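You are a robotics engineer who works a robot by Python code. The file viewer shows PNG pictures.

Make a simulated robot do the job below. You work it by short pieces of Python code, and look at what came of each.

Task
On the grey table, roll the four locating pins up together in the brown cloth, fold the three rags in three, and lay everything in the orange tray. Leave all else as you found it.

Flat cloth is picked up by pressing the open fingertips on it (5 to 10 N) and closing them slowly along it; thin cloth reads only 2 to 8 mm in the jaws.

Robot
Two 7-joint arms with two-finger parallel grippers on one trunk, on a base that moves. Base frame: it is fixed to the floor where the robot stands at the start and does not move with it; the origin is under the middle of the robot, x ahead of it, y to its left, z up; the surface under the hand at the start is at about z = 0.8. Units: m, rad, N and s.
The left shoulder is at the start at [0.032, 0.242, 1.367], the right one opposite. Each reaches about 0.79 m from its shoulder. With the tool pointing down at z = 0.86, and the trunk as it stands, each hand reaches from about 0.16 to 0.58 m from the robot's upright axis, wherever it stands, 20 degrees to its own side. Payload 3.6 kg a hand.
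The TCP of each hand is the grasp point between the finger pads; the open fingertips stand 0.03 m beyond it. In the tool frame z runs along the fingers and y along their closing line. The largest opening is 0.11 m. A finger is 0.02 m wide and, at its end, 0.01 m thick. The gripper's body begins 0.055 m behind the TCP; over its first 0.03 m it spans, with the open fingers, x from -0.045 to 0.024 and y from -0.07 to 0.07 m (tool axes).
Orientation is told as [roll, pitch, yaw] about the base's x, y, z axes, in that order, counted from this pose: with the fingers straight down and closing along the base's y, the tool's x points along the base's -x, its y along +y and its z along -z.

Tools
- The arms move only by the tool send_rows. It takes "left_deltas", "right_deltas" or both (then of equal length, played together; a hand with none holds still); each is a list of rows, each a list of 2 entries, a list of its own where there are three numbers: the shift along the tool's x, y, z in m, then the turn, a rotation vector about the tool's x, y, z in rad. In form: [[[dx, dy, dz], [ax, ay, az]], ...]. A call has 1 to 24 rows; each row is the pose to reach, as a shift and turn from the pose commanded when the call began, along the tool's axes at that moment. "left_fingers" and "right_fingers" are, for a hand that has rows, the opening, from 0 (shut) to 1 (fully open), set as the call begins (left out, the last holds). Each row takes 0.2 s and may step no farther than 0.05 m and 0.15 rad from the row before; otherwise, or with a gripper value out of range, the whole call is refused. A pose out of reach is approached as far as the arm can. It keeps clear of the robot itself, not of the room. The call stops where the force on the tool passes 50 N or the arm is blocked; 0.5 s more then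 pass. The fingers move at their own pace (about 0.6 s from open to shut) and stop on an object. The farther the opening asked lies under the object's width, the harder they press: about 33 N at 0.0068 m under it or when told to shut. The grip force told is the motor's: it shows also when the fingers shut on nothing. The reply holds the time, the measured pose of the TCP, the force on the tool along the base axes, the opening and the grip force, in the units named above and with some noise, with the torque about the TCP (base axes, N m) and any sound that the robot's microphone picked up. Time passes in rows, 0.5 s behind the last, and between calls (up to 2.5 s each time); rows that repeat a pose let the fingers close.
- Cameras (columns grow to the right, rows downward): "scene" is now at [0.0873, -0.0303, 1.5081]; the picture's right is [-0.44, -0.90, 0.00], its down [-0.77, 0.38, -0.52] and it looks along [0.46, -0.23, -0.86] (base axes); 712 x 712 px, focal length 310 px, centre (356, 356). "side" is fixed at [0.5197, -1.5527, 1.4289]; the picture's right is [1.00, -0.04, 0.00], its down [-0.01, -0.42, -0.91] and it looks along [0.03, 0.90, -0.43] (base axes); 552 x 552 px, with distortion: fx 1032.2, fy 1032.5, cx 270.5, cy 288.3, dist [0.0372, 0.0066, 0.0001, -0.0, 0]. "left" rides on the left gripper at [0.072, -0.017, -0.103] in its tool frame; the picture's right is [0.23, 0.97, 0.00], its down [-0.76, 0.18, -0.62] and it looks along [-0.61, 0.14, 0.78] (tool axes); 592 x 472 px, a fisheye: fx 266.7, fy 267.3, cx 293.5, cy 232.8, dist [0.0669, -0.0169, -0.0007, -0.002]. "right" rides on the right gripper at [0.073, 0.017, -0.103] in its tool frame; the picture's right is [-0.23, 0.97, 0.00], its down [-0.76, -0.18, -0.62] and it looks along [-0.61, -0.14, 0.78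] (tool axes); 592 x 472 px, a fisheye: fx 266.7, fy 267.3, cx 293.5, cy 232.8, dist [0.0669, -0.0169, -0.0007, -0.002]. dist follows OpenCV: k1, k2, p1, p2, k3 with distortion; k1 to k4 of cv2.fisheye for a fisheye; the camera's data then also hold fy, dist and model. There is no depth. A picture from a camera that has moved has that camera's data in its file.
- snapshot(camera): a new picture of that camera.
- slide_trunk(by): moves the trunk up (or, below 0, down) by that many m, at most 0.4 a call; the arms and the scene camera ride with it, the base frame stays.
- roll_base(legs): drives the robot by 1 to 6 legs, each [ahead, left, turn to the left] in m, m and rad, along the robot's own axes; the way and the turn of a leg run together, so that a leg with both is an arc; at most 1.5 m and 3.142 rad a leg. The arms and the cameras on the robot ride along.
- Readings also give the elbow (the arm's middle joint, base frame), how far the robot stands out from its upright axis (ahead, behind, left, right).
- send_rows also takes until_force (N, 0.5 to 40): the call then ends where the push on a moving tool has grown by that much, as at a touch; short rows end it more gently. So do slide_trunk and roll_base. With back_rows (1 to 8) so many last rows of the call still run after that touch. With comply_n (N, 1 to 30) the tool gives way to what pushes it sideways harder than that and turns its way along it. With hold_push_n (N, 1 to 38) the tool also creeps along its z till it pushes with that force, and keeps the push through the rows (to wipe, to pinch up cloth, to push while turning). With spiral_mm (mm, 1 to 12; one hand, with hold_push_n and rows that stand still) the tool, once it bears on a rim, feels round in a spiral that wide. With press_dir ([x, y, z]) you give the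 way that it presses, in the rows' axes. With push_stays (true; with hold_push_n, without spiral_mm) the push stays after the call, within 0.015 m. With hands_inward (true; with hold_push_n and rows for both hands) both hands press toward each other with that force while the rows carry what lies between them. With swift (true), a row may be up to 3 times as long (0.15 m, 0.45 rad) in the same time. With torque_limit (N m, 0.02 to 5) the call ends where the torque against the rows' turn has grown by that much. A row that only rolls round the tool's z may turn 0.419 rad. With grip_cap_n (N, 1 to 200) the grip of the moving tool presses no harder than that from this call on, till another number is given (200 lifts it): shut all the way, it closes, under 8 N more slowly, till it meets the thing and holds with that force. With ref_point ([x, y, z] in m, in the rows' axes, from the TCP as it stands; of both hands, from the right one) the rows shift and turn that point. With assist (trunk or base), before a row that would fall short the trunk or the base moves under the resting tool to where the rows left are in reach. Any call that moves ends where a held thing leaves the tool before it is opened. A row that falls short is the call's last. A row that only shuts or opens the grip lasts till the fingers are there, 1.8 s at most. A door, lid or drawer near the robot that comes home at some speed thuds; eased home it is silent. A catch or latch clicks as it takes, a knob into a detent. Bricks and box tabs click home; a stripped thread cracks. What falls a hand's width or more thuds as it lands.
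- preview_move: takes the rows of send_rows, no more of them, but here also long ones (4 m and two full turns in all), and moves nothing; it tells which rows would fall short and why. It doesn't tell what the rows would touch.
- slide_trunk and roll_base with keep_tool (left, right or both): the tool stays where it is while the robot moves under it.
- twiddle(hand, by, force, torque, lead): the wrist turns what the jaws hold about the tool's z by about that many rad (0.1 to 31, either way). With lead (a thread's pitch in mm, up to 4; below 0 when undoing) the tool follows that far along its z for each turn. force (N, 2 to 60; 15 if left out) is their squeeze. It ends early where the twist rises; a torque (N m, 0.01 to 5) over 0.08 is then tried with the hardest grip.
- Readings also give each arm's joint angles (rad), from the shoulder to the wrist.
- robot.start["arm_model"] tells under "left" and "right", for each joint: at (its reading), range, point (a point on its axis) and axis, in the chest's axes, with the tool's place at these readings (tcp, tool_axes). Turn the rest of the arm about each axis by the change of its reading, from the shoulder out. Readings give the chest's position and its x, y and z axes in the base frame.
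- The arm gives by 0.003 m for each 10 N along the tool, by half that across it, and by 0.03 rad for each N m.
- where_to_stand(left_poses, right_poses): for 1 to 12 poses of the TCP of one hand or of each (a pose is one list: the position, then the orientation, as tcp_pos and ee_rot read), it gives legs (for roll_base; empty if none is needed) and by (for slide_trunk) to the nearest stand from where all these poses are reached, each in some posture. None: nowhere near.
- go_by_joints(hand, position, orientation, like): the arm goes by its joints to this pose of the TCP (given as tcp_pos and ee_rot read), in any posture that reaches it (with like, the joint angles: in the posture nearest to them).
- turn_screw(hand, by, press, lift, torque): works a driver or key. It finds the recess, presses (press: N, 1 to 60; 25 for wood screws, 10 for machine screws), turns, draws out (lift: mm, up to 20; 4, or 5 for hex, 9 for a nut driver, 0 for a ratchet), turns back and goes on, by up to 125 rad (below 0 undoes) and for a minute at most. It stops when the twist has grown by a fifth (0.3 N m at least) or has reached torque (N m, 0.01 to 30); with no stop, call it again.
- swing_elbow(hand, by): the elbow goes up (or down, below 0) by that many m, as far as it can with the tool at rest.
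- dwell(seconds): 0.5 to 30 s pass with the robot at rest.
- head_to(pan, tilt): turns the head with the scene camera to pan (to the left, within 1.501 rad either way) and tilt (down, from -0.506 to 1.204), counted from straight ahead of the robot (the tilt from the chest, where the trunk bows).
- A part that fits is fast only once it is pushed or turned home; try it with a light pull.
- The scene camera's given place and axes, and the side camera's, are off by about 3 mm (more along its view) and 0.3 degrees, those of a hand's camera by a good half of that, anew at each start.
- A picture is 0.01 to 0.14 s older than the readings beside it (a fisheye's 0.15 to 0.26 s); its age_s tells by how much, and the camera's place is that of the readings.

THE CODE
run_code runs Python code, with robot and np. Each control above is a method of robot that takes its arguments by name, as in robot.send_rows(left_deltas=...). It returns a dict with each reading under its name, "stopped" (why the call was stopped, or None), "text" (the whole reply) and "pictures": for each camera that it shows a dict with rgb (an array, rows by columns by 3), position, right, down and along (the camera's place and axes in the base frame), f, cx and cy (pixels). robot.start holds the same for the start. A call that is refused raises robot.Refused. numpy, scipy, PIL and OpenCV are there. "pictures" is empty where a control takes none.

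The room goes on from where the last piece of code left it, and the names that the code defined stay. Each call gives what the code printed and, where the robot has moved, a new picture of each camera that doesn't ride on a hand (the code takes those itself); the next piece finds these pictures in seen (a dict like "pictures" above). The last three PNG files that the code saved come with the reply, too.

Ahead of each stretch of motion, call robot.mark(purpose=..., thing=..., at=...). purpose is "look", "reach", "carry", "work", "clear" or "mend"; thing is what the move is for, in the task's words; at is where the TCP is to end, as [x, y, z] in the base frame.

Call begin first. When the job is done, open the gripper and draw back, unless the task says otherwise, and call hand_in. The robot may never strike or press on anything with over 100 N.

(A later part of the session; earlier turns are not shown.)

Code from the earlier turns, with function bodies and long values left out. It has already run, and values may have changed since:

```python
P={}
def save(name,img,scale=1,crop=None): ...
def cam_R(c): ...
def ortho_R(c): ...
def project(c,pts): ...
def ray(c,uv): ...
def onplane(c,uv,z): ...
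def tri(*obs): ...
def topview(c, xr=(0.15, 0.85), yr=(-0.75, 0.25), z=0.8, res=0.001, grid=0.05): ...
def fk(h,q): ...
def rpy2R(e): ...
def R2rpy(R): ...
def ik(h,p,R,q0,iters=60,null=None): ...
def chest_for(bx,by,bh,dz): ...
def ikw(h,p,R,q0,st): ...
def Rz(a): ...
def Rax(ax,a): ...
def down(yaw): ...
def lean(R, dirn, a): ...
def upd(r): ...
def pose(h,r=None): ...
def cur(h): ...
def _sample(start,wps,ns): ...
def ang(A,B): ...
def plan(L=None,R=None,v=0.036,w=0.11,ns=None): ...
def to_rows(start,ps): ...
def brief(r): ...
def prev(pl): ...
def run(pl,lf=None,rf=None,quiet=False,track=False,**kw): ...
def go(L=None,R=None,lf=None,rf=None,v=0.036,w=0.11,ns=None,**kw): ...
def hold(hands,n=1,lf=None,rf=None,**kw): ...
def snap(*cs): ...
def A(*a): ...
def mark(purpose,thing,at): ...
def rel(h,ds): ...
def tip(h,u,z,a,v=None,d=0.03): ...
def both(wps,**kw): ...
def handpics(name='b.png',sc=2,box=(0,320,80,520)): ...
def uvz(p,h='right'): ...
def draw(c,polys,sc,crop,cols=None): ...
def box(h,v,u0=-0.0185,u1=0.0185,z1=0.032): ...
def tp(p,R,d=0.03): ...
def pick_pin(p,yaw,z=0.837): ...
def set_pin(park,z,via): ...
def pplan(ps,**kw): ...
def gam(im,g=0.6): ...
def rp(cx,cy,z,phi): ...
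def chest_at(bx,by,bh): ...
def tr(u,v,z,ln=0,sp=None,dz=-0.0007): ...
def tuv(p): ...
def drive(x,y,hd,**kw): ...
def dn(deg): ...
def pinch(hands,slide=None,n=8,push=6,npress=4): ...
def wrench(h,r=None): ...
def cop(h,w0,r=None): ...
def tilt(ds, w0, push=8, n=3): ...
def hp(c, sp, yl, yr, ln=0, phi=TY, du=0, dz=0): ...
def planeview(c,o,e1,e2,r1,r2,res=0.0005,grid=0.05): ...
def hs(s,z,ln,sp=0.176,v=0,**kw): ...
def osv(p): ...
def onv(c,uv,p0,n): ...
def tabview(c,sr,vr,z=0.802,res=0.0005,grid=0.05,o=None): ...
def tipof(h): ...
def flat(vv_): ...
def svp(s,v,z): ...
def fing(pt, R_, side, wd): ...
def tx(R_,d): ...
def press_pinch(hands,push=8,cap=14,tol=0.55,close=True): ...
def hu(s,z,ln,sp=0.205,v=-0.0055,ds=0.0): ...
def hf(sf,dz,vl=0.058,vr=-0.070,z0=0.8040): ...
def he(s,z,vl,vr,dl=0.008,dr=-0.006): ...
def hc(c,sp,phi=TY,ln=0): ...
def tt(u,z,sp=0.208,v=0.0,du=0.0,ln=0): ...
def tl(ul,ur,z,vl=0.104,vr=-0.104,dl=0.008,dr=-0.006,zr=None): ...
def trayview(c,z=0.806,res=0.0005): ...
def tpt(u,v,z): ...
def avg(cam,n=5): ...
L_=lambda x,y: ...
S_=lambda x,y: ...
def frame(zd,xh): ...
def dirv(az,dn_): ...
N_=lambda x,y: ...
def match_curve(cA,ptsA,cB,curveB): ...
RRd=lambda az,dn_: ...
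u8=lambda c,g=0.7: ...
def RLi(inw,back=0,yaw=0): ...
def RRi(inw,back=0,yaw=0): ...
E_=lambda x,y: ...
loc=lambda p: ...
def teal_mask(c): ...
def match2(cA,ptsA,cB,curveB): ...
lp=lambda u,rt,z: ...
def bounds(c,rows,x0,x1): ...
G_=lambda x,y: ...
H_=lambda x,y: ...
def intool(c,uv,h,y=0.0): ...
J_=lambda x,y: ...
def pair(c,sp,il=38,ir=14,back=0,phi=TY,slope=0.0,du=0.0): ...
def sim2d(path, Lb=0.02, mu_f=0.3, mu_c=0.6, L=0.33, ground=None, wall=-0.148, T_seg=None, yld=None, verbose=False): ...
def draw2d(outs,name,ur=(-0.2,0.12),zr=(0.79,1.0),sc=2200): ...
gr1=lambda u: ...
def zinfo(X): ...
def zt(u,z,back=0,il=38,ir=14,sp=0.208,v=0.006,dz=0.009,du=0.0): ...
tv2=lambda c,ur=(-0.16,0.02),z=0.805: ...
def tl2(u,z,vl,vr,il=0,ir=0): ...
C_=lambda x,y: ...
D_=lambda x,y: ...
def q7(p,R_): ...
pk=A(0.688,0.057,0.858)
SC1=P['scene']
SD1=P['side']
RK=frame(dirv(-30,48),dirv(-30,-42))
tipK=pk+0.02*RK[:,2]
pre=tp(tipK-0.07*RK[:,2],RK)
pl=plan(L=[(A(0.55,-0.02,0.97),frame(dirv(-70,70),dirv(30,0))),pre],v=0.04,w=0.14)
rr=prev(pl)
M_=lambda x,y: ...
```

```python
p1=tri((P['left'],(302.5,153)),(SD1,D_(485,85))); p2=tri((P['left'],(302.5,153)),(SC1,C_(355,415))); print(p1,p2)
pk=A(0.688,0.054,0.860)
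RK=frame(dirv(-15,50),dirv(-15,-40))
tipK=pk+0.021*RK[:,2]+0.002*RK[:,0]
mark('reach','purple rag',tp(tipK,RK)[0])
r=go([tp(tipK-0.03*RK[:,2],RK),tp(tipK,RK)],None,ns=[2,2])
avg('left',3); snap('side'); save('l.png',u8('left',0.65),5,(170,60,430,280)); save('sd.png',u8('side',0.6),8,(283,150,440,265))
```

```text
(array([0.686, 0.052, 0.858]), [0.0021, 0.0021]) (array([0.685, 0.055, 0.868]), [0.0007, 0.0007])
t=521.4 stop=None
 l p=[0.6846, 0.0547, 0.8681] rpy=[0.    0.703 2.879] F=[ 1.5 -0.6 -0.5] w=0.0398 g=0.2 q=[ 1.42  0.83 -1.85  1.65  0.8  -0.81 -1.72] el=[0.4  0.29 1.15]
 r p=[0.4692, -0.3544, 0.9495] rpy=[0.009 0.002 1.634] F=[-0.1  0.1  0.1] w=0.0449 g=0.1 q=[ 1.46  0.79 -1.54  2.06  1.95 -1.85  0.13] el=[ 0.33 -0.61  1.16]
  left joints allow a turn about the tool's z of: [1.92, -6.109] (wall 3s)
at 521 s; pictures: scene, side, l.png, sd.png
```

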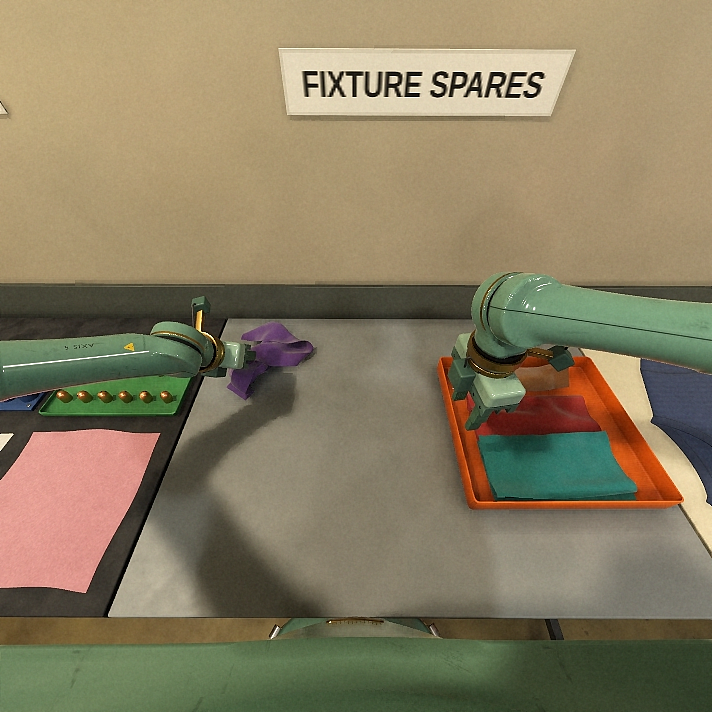

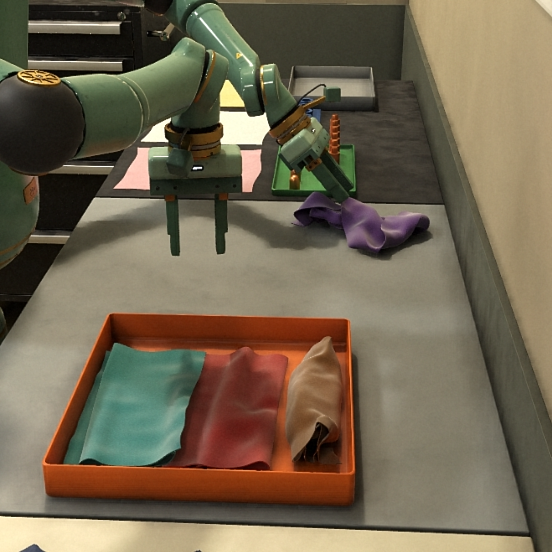

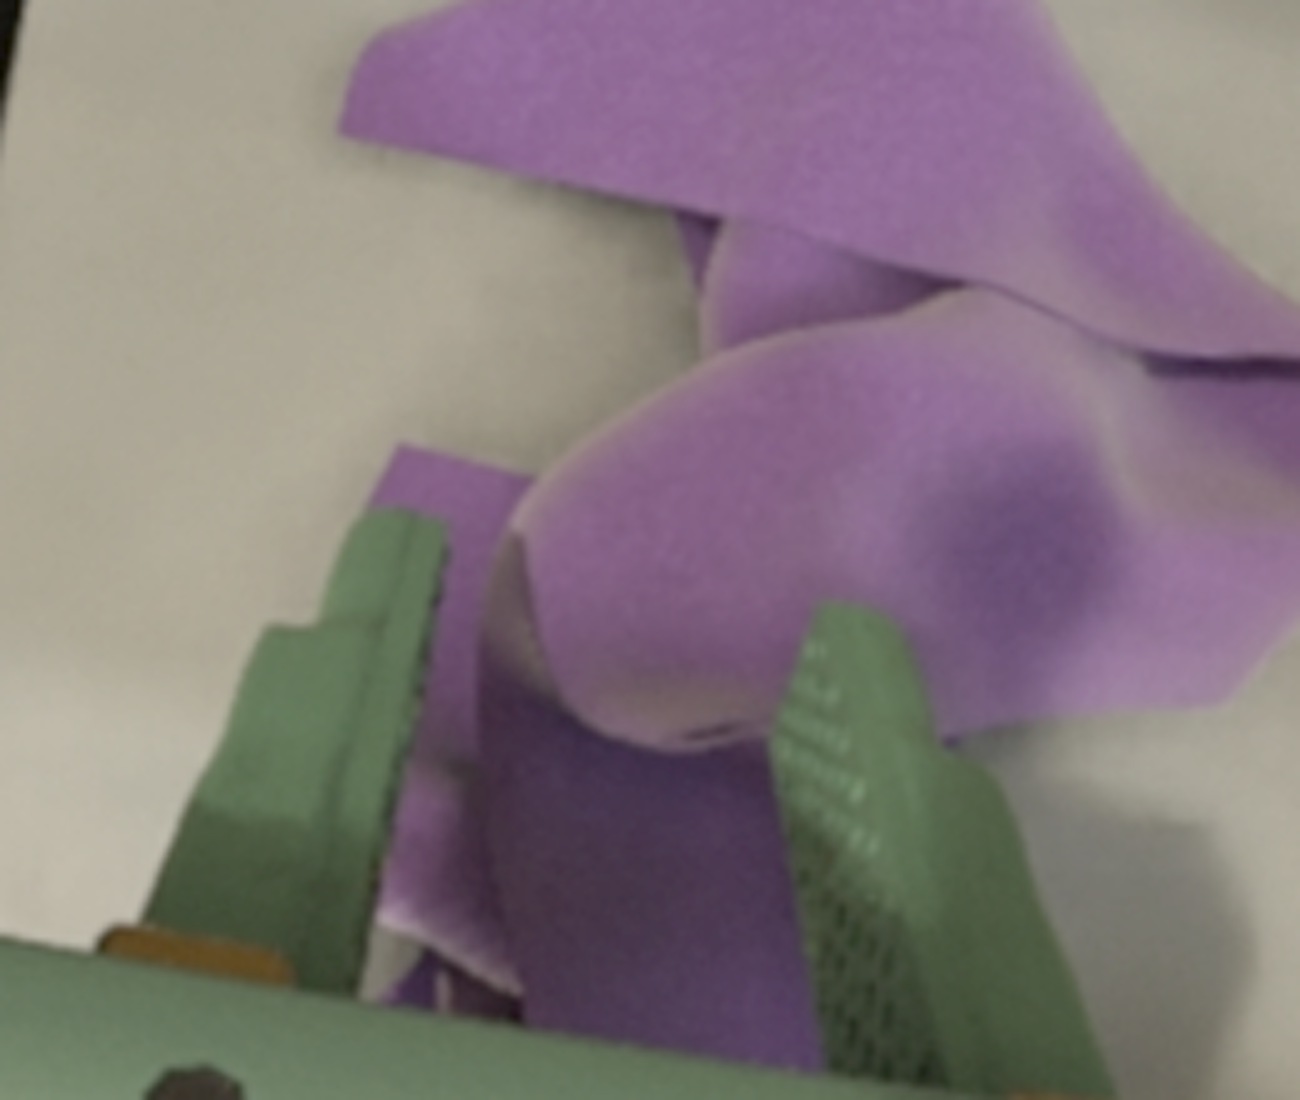

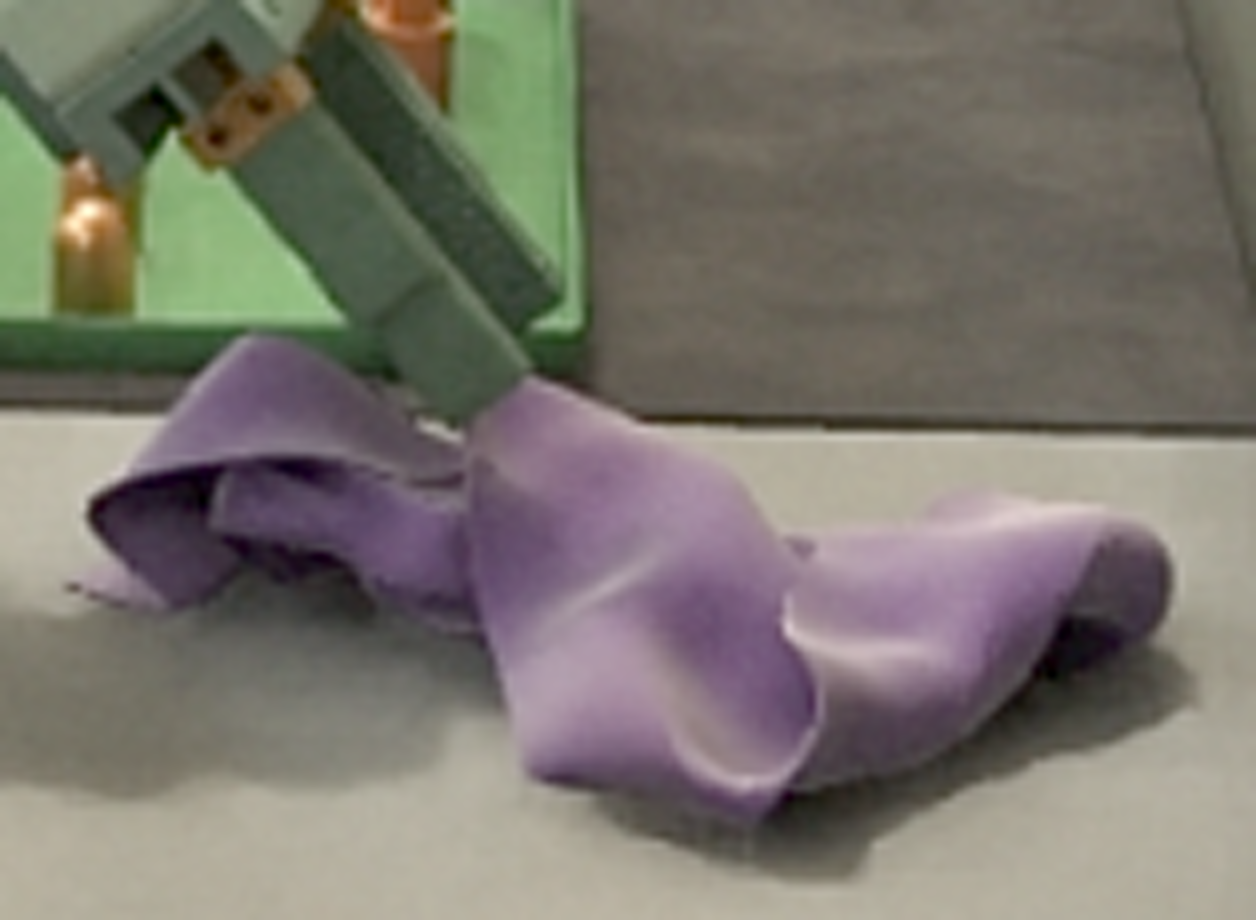

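```python
r=run({'left':[tp(tipK+A(0,0.002,-0.003),RK)]*1},lf=0,grip_cap_n=10)
r=hold(['left'],1,lf=0,quiet=True) if r['left_grip_width']>0.009 else r
print(r['left_grip_width'],r['left_grasp_force'])
avg('left',2); snap('side'); save('l.png',u8('left',0.65),5,(170,60,430,280)); save('sd.png',u8('side',0.6),8,(283,150,440,265))
```

```text
t=522.1 stop=None
 l p=[0.6845, 0.0568, 0.865] rpy=[0.    0.703 2.879] F=[ 1.6 -0.6 -0.5] w=0.0308 g=0.0 q=[ 1.42  0.83 -1.85  1.64  0.79 -0.8  -1.72] el=[0.4  0.29 1.14]
 r p=[0.4692, -0.3545, 0.9494] rpy=[0.009 0.002 1.634] F=[-0.1  0.   0. ] w=0.0449 g=0.0 q=[ 1.46  0.79 -1.54  2.06  1.95 -1.85  0.13] el=[ 0.33 -0.61  1.16]
  left joints allow a turn about the tool's z of: [1.92, -6.109] (wall 3s)
0.0188 0.1
at 523 s; pictures: scene, side, l.png, sd.png
```

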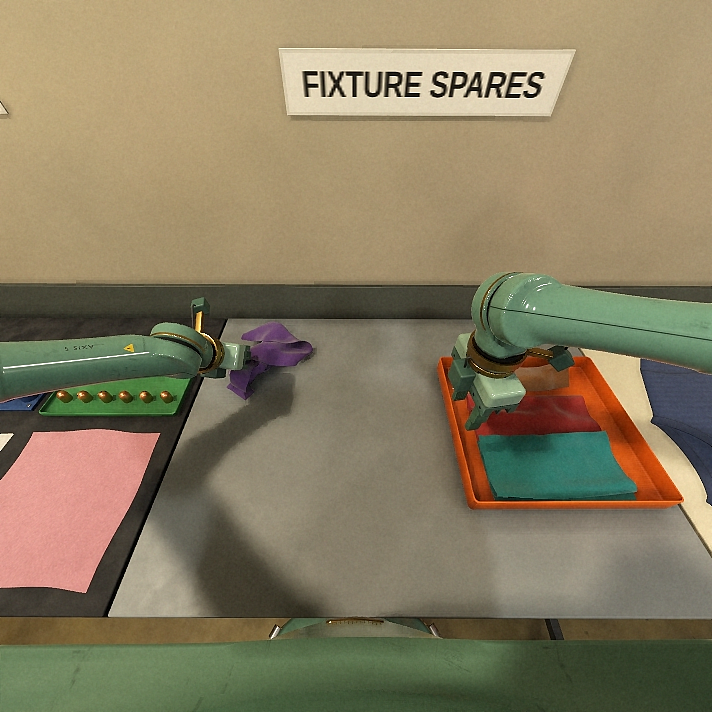

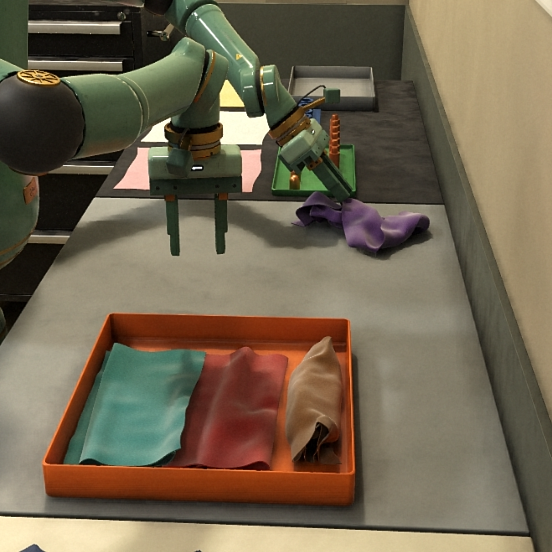

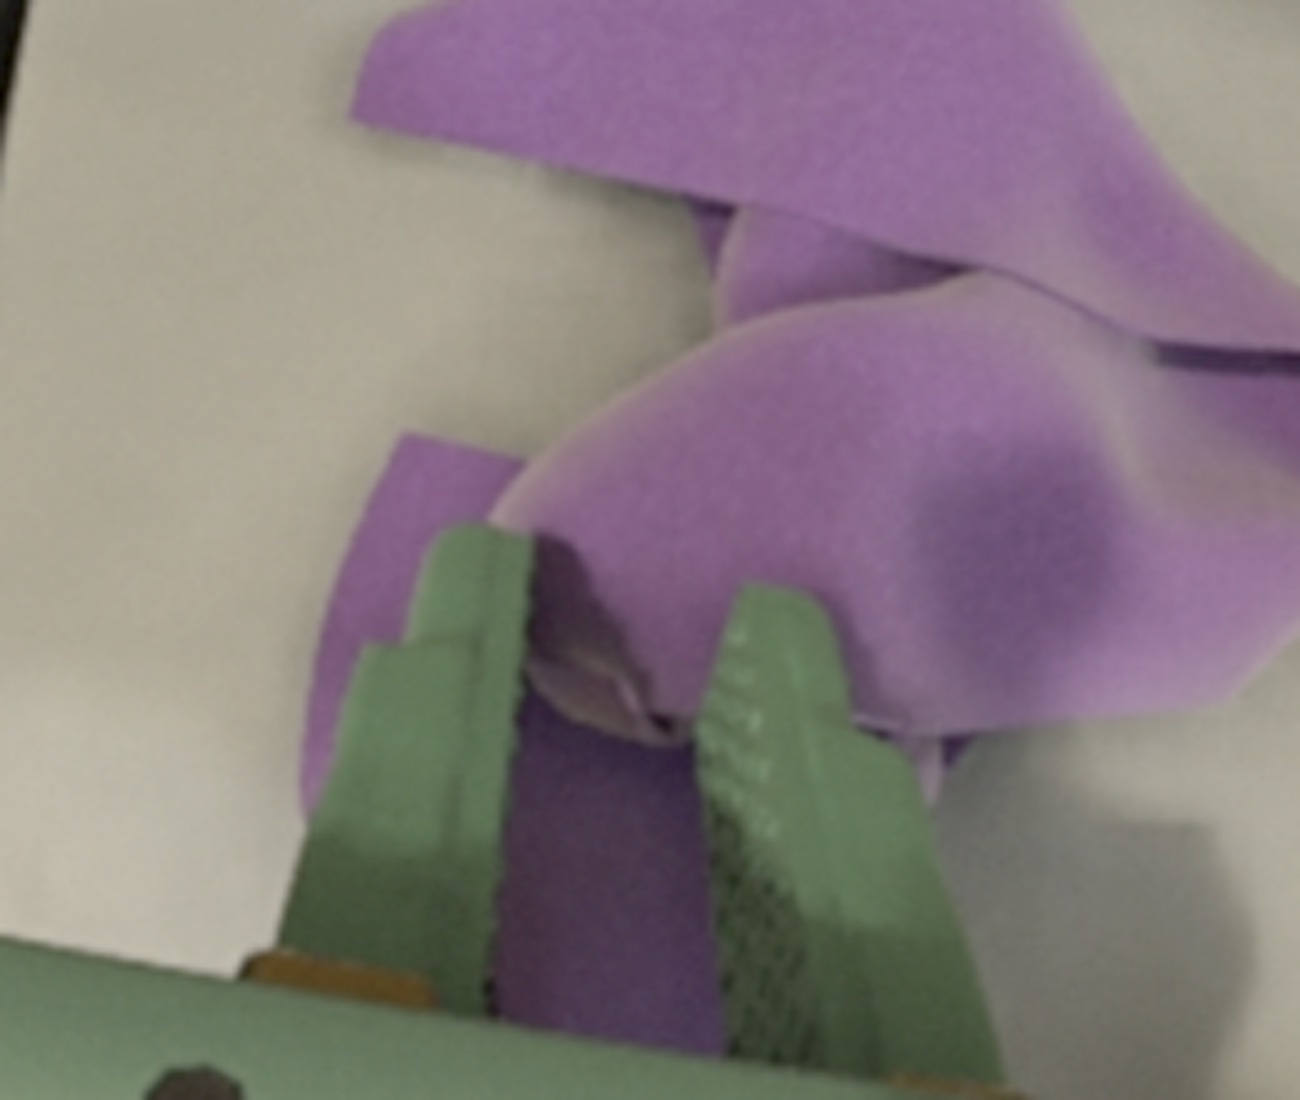

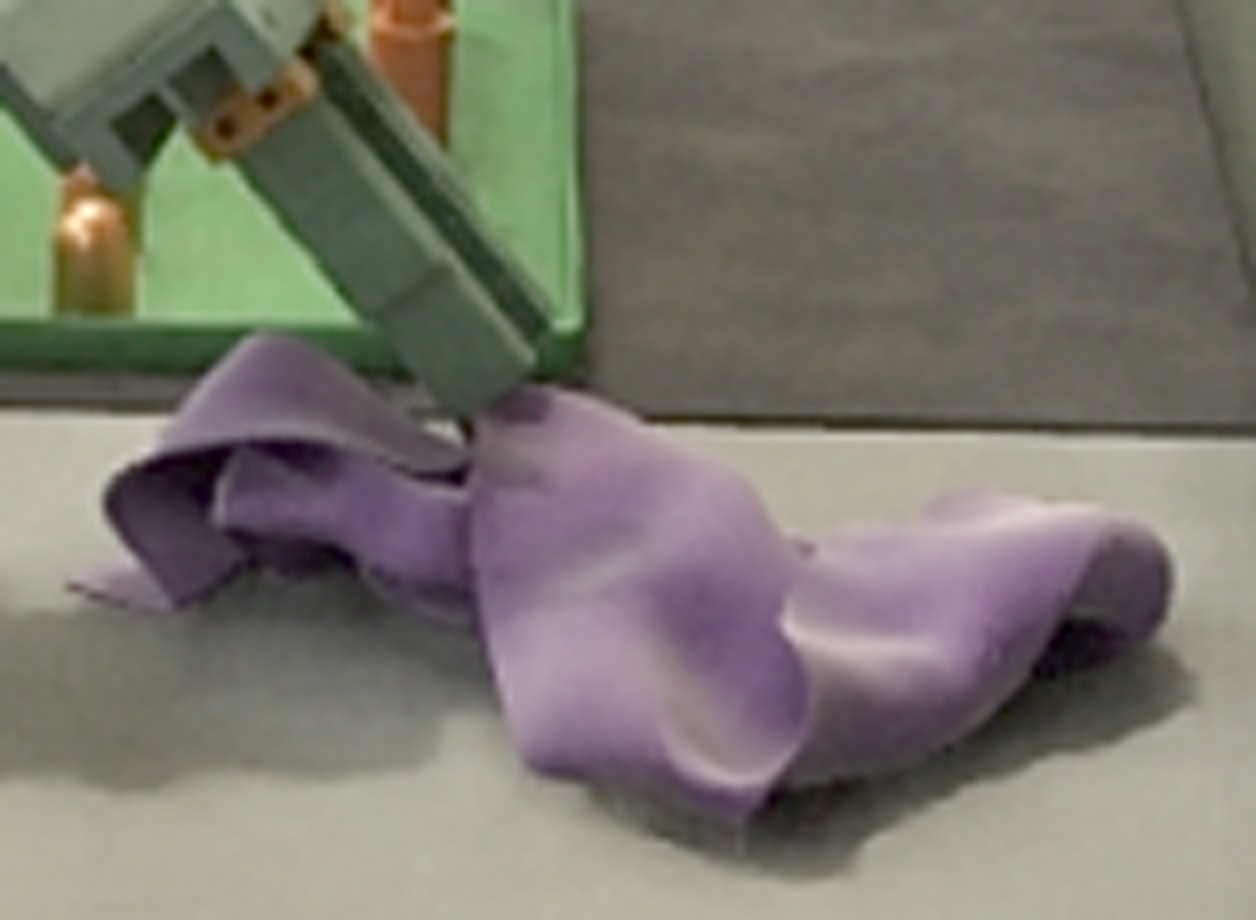

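```python
r=robot.snapshot(camera='left'); print({k:r[k] for k in r if 'grip' in k or 'grasp' in k or k=='clock'})
avg('left',2); snap('side'); save('l.png',u8('left',0.65),5,(170,60,430,280)); save('sd.png',u8('side',0.6),8,(283,150,440,265))
```

```text
{}
at 523 s; pictures: l.png, sd.png
```

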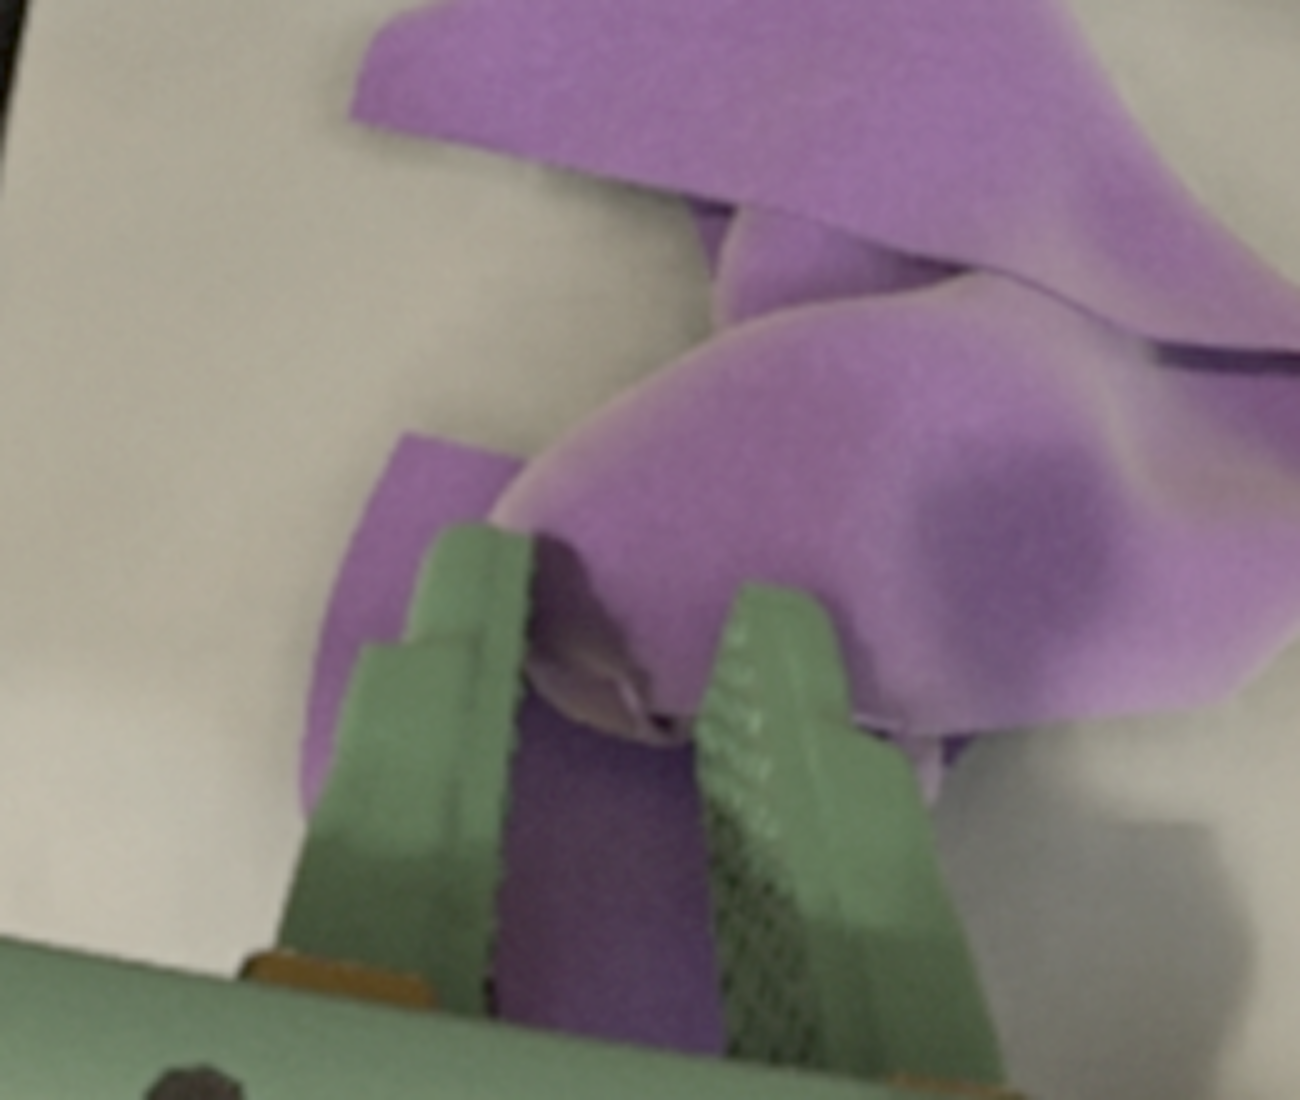

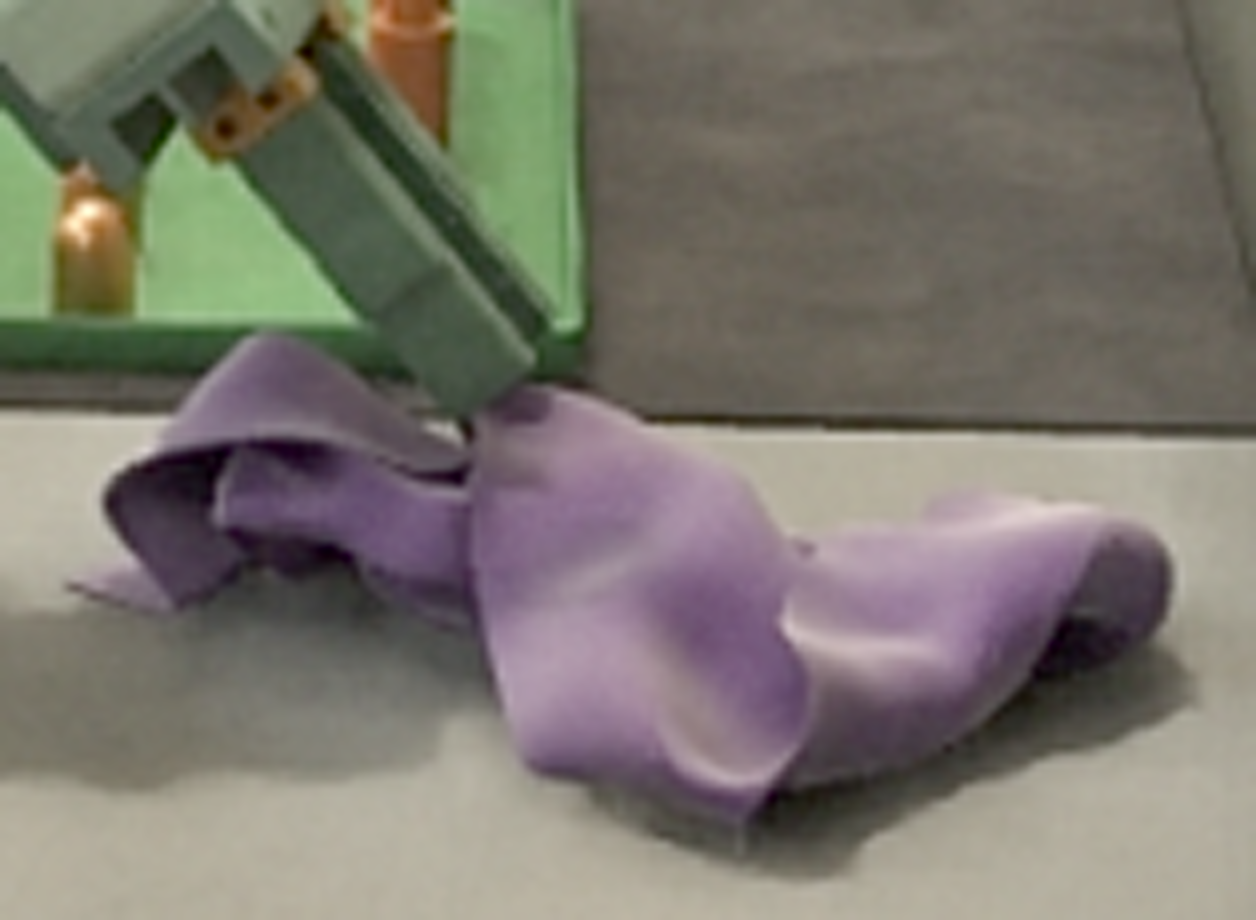

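```python
t_=tipK+A(0.001,0.004,-0.010)
r=run({'left':[tp(t_,RK)]},quiet=True)
r=hold(['left'],1,lf=0,grip_cap_n=14)
avg('left',2); snap('side'); save('l.png',u8('left',0.65),5,(170,60,430,280)); save('sd.png',u8('side',0.6),8,(283,150,440,265))
```

```text
t=524.0 stop=None
 l p=[0.6855, 0.0585, 0.8582] rpy=[0.002 0.7   2.88 ] F=[ 1.7 -0.5 -0.6] w=0.0019 g=33.2 q=[ 1.41  0.83 -1.86  1.62  0.78 -0.78 -1.73] el=[0.4  0.28 1.14]
 r p=[0.4692, -0.3544, 0.9495] rpy=[0.009 0.002 1.634] F=[-0.2  0.2  0.1] w=0.0449 g=0.1 q=[ 1.46  0.79 -1.54  2.06  1.95 -1.85  0.13] el=[ 0.33 -0.61  1.16]
  left joints allow a turn about the tool's z of: [1.92, -6.109] (wall 2s)
at 524 s; pictures: scene, side, l.png, sd.png
```

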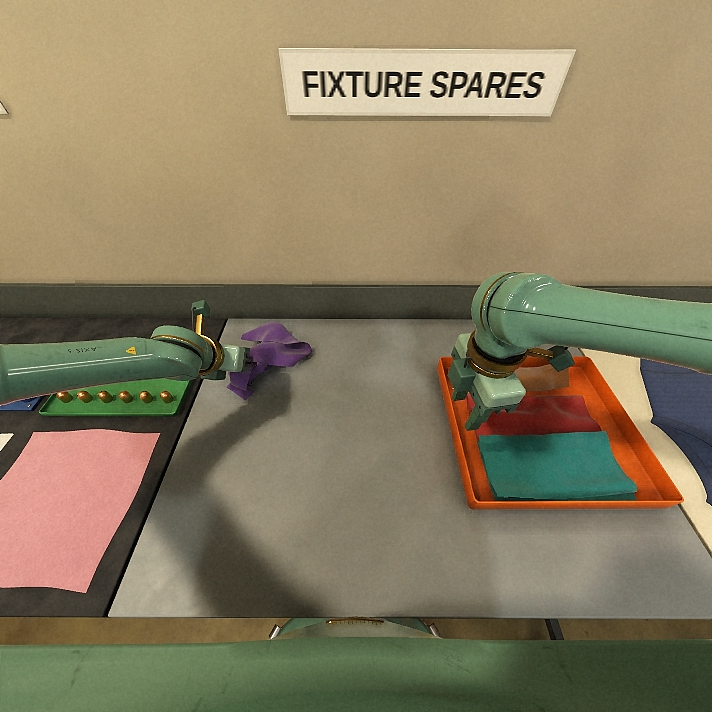

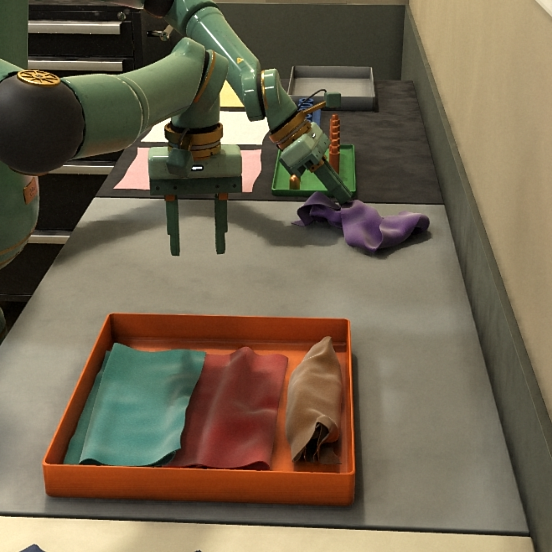

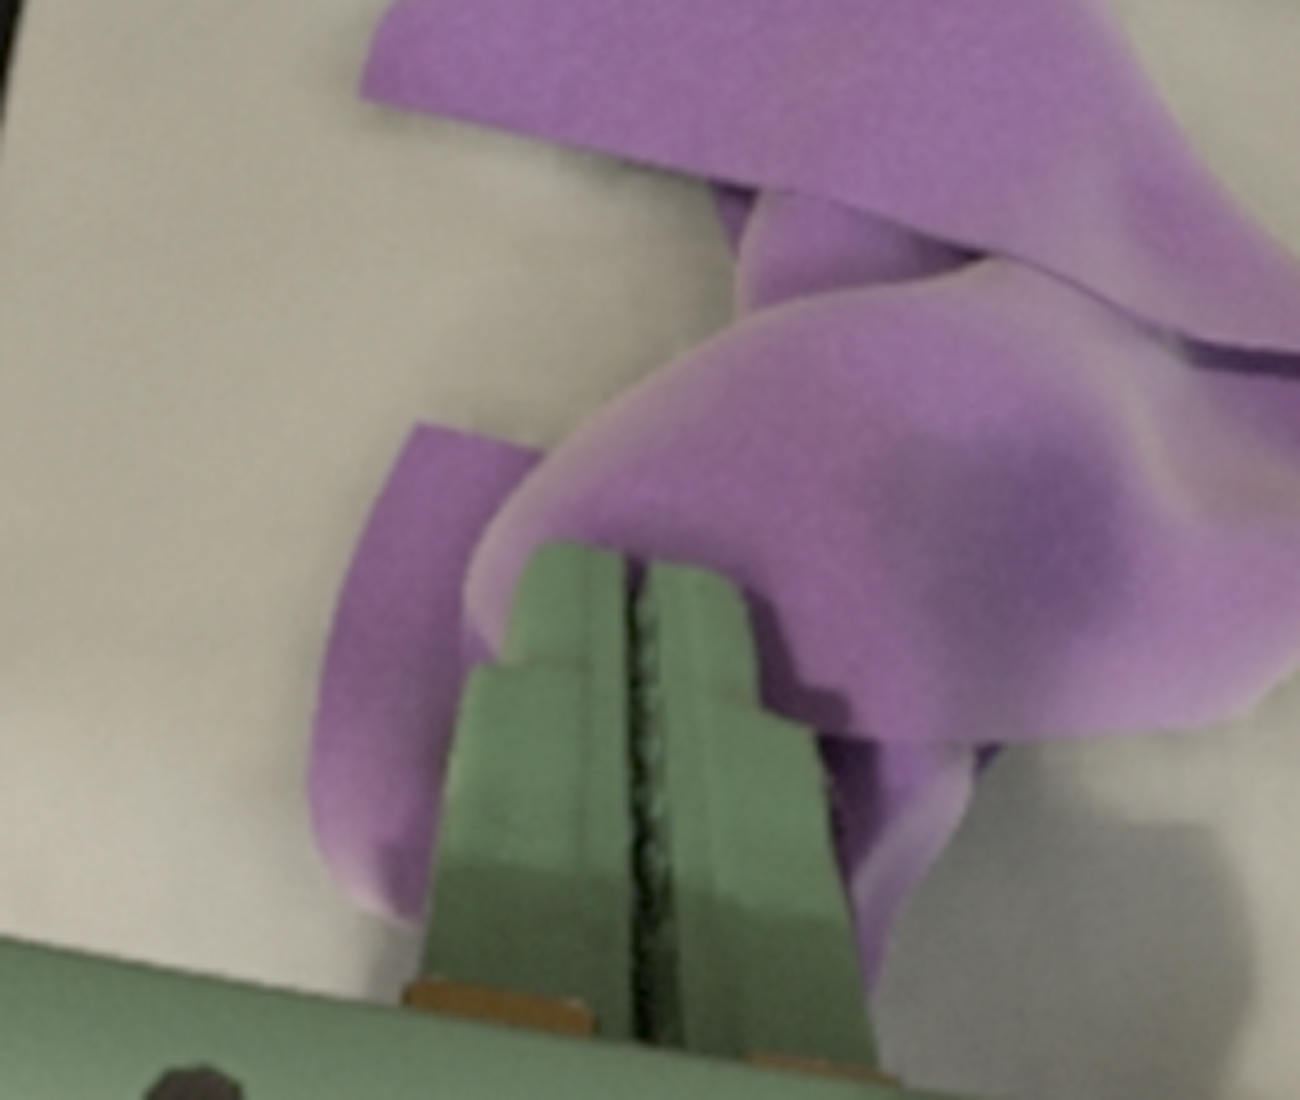

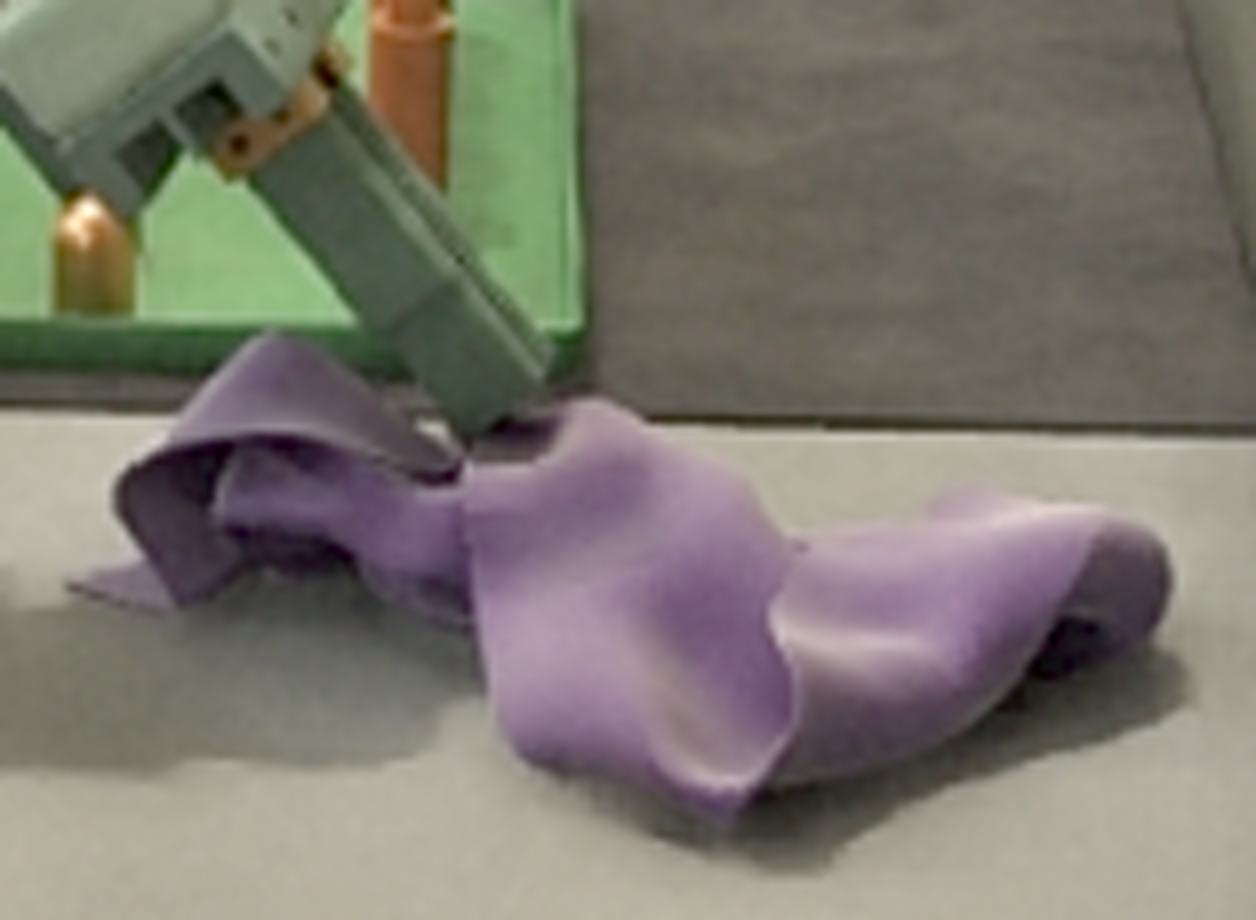

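```python
import inspect
snap('scene','side','left','right')
save('a.png',u8('left'),2)
save('b.png',u8('scene'),2,None)
save('c.png',u8('side'),2)
```

```text
at 524 s; pictures: a.png, b.png, c.png
```

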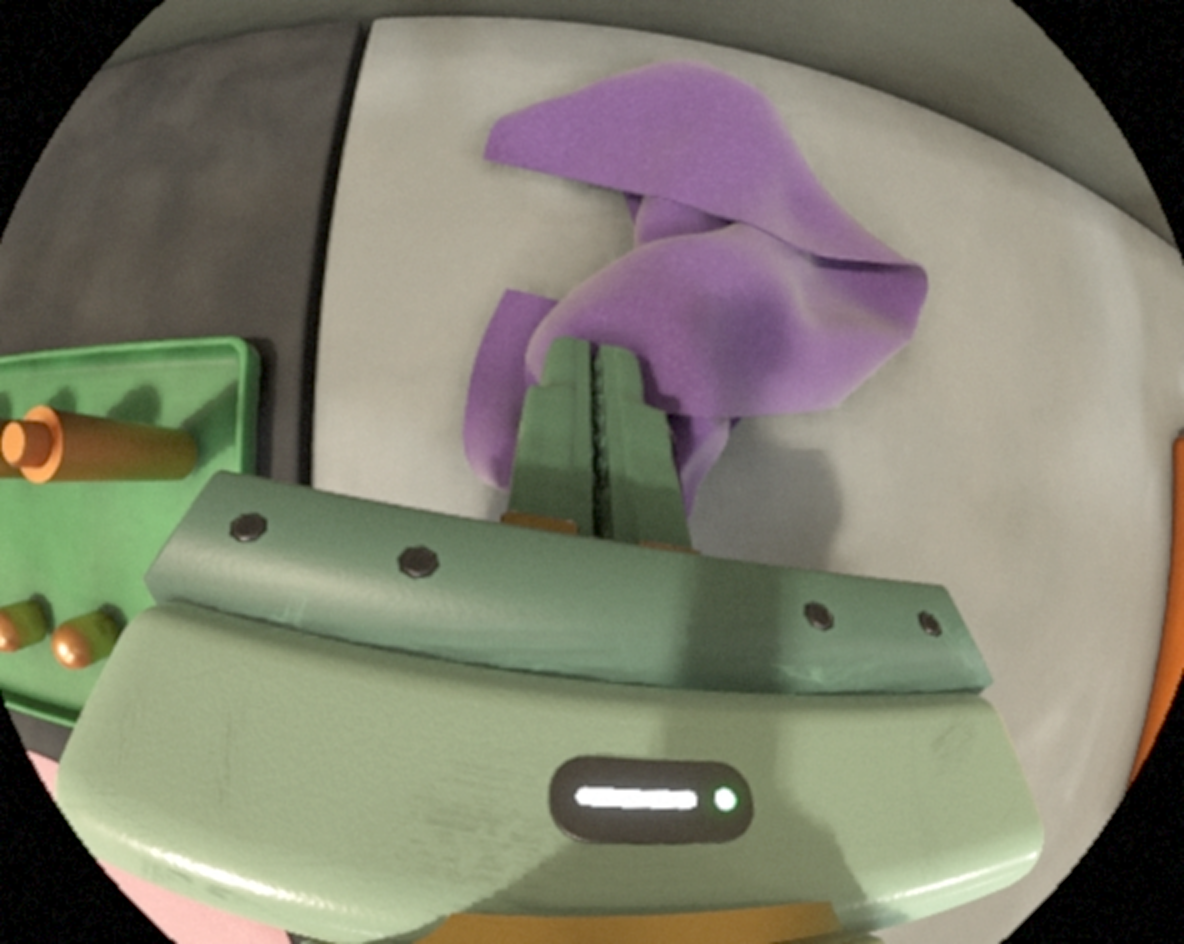

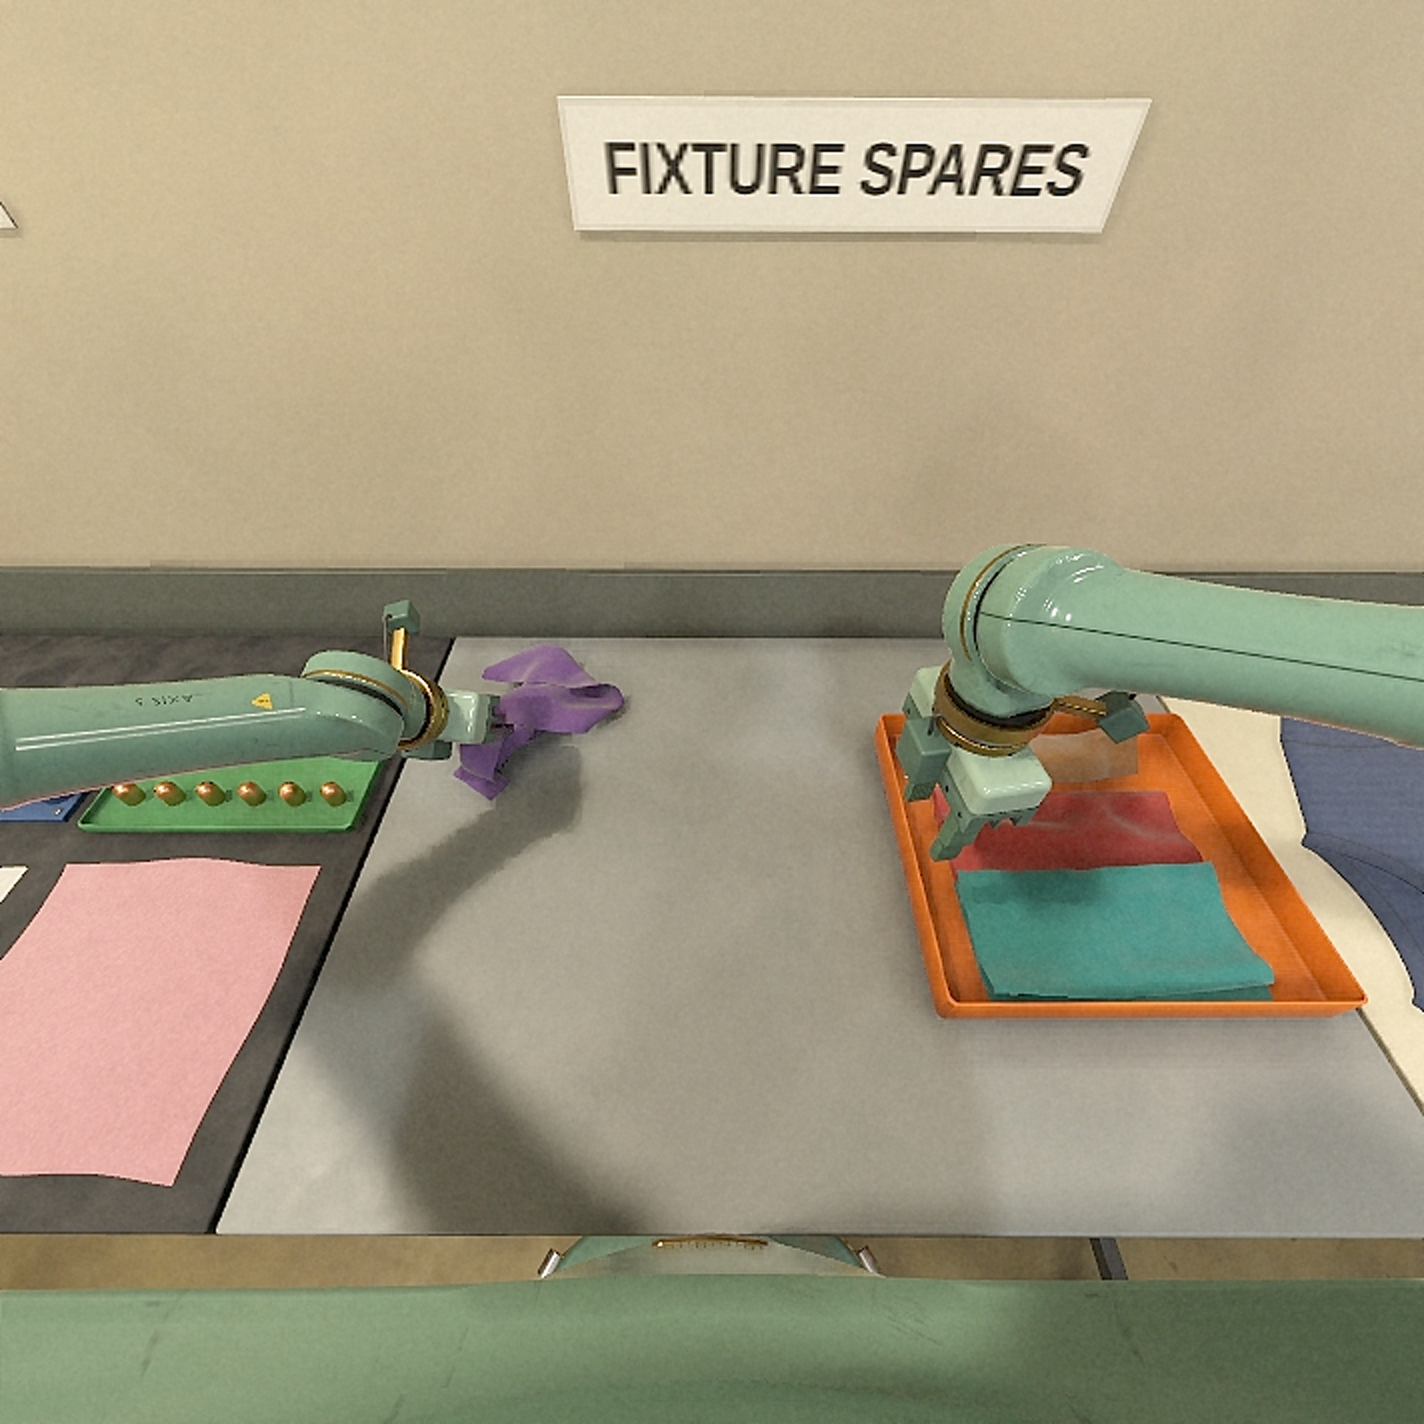

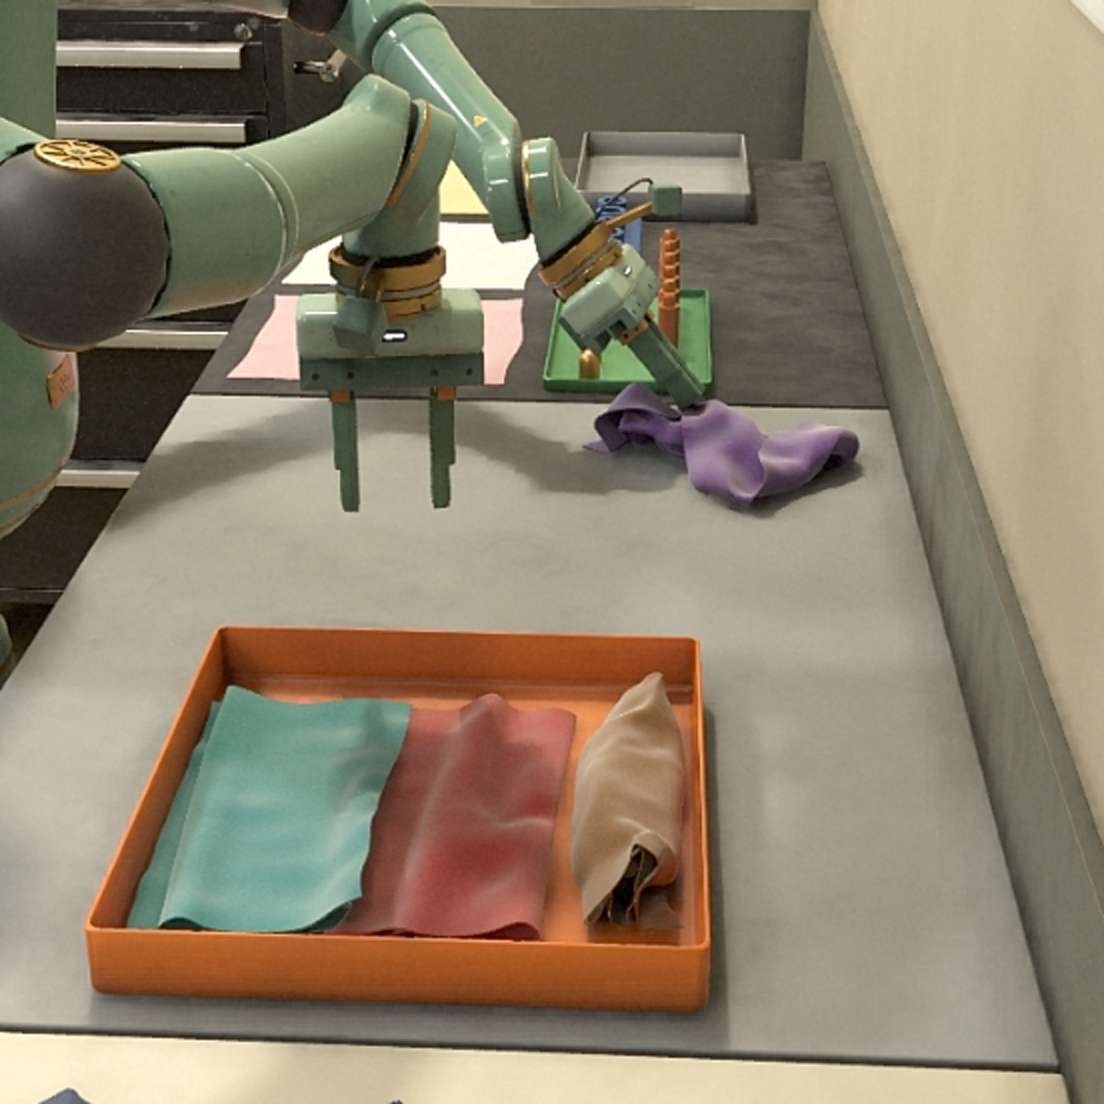

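```python
p,R_=cur('left')
mark('carry','purple rag',p+A(-0.012,-0.008,0.05))
r=go(L=rel('left',[(-0.004,-0.002,0.02),(-0.012,-0.008,0.05)]),v=0.015)
snap('scene','side','left','right')
save('a.png',u8('left'),2)
save('c.png',u8('side'),4,(250,100,470,280))
```

```text
t=525.5 stop=None
 l p=[0.6727, 0.0504, 0.9076] rpy=[0.002 0.698 2.88 ] F=[ 1.7 -0.4 -0.7] w=0.0021 g=13.9 q=[ 1.5   0.88 -1.84  1.78  0.9  -0.92 -1.71] el=[0.4  0.3  1.17]
 r p=[0.4692, -0.3544, 0.9495] rpy=[0.009 0.002 1.634] F=[-0.1  0.2  0.1] w=0.0449 g=0.1 q=[ 1.46  0.79 -1.54  2.06  1.95 -1.85  0.13] el=[ 0.33 -0.61  1.16]
  left joints allow a turn about the tool's z of: [1.745, -5.934] (wall 7s)
at 526 s; pictures: scene, side, a.png, c.png
```

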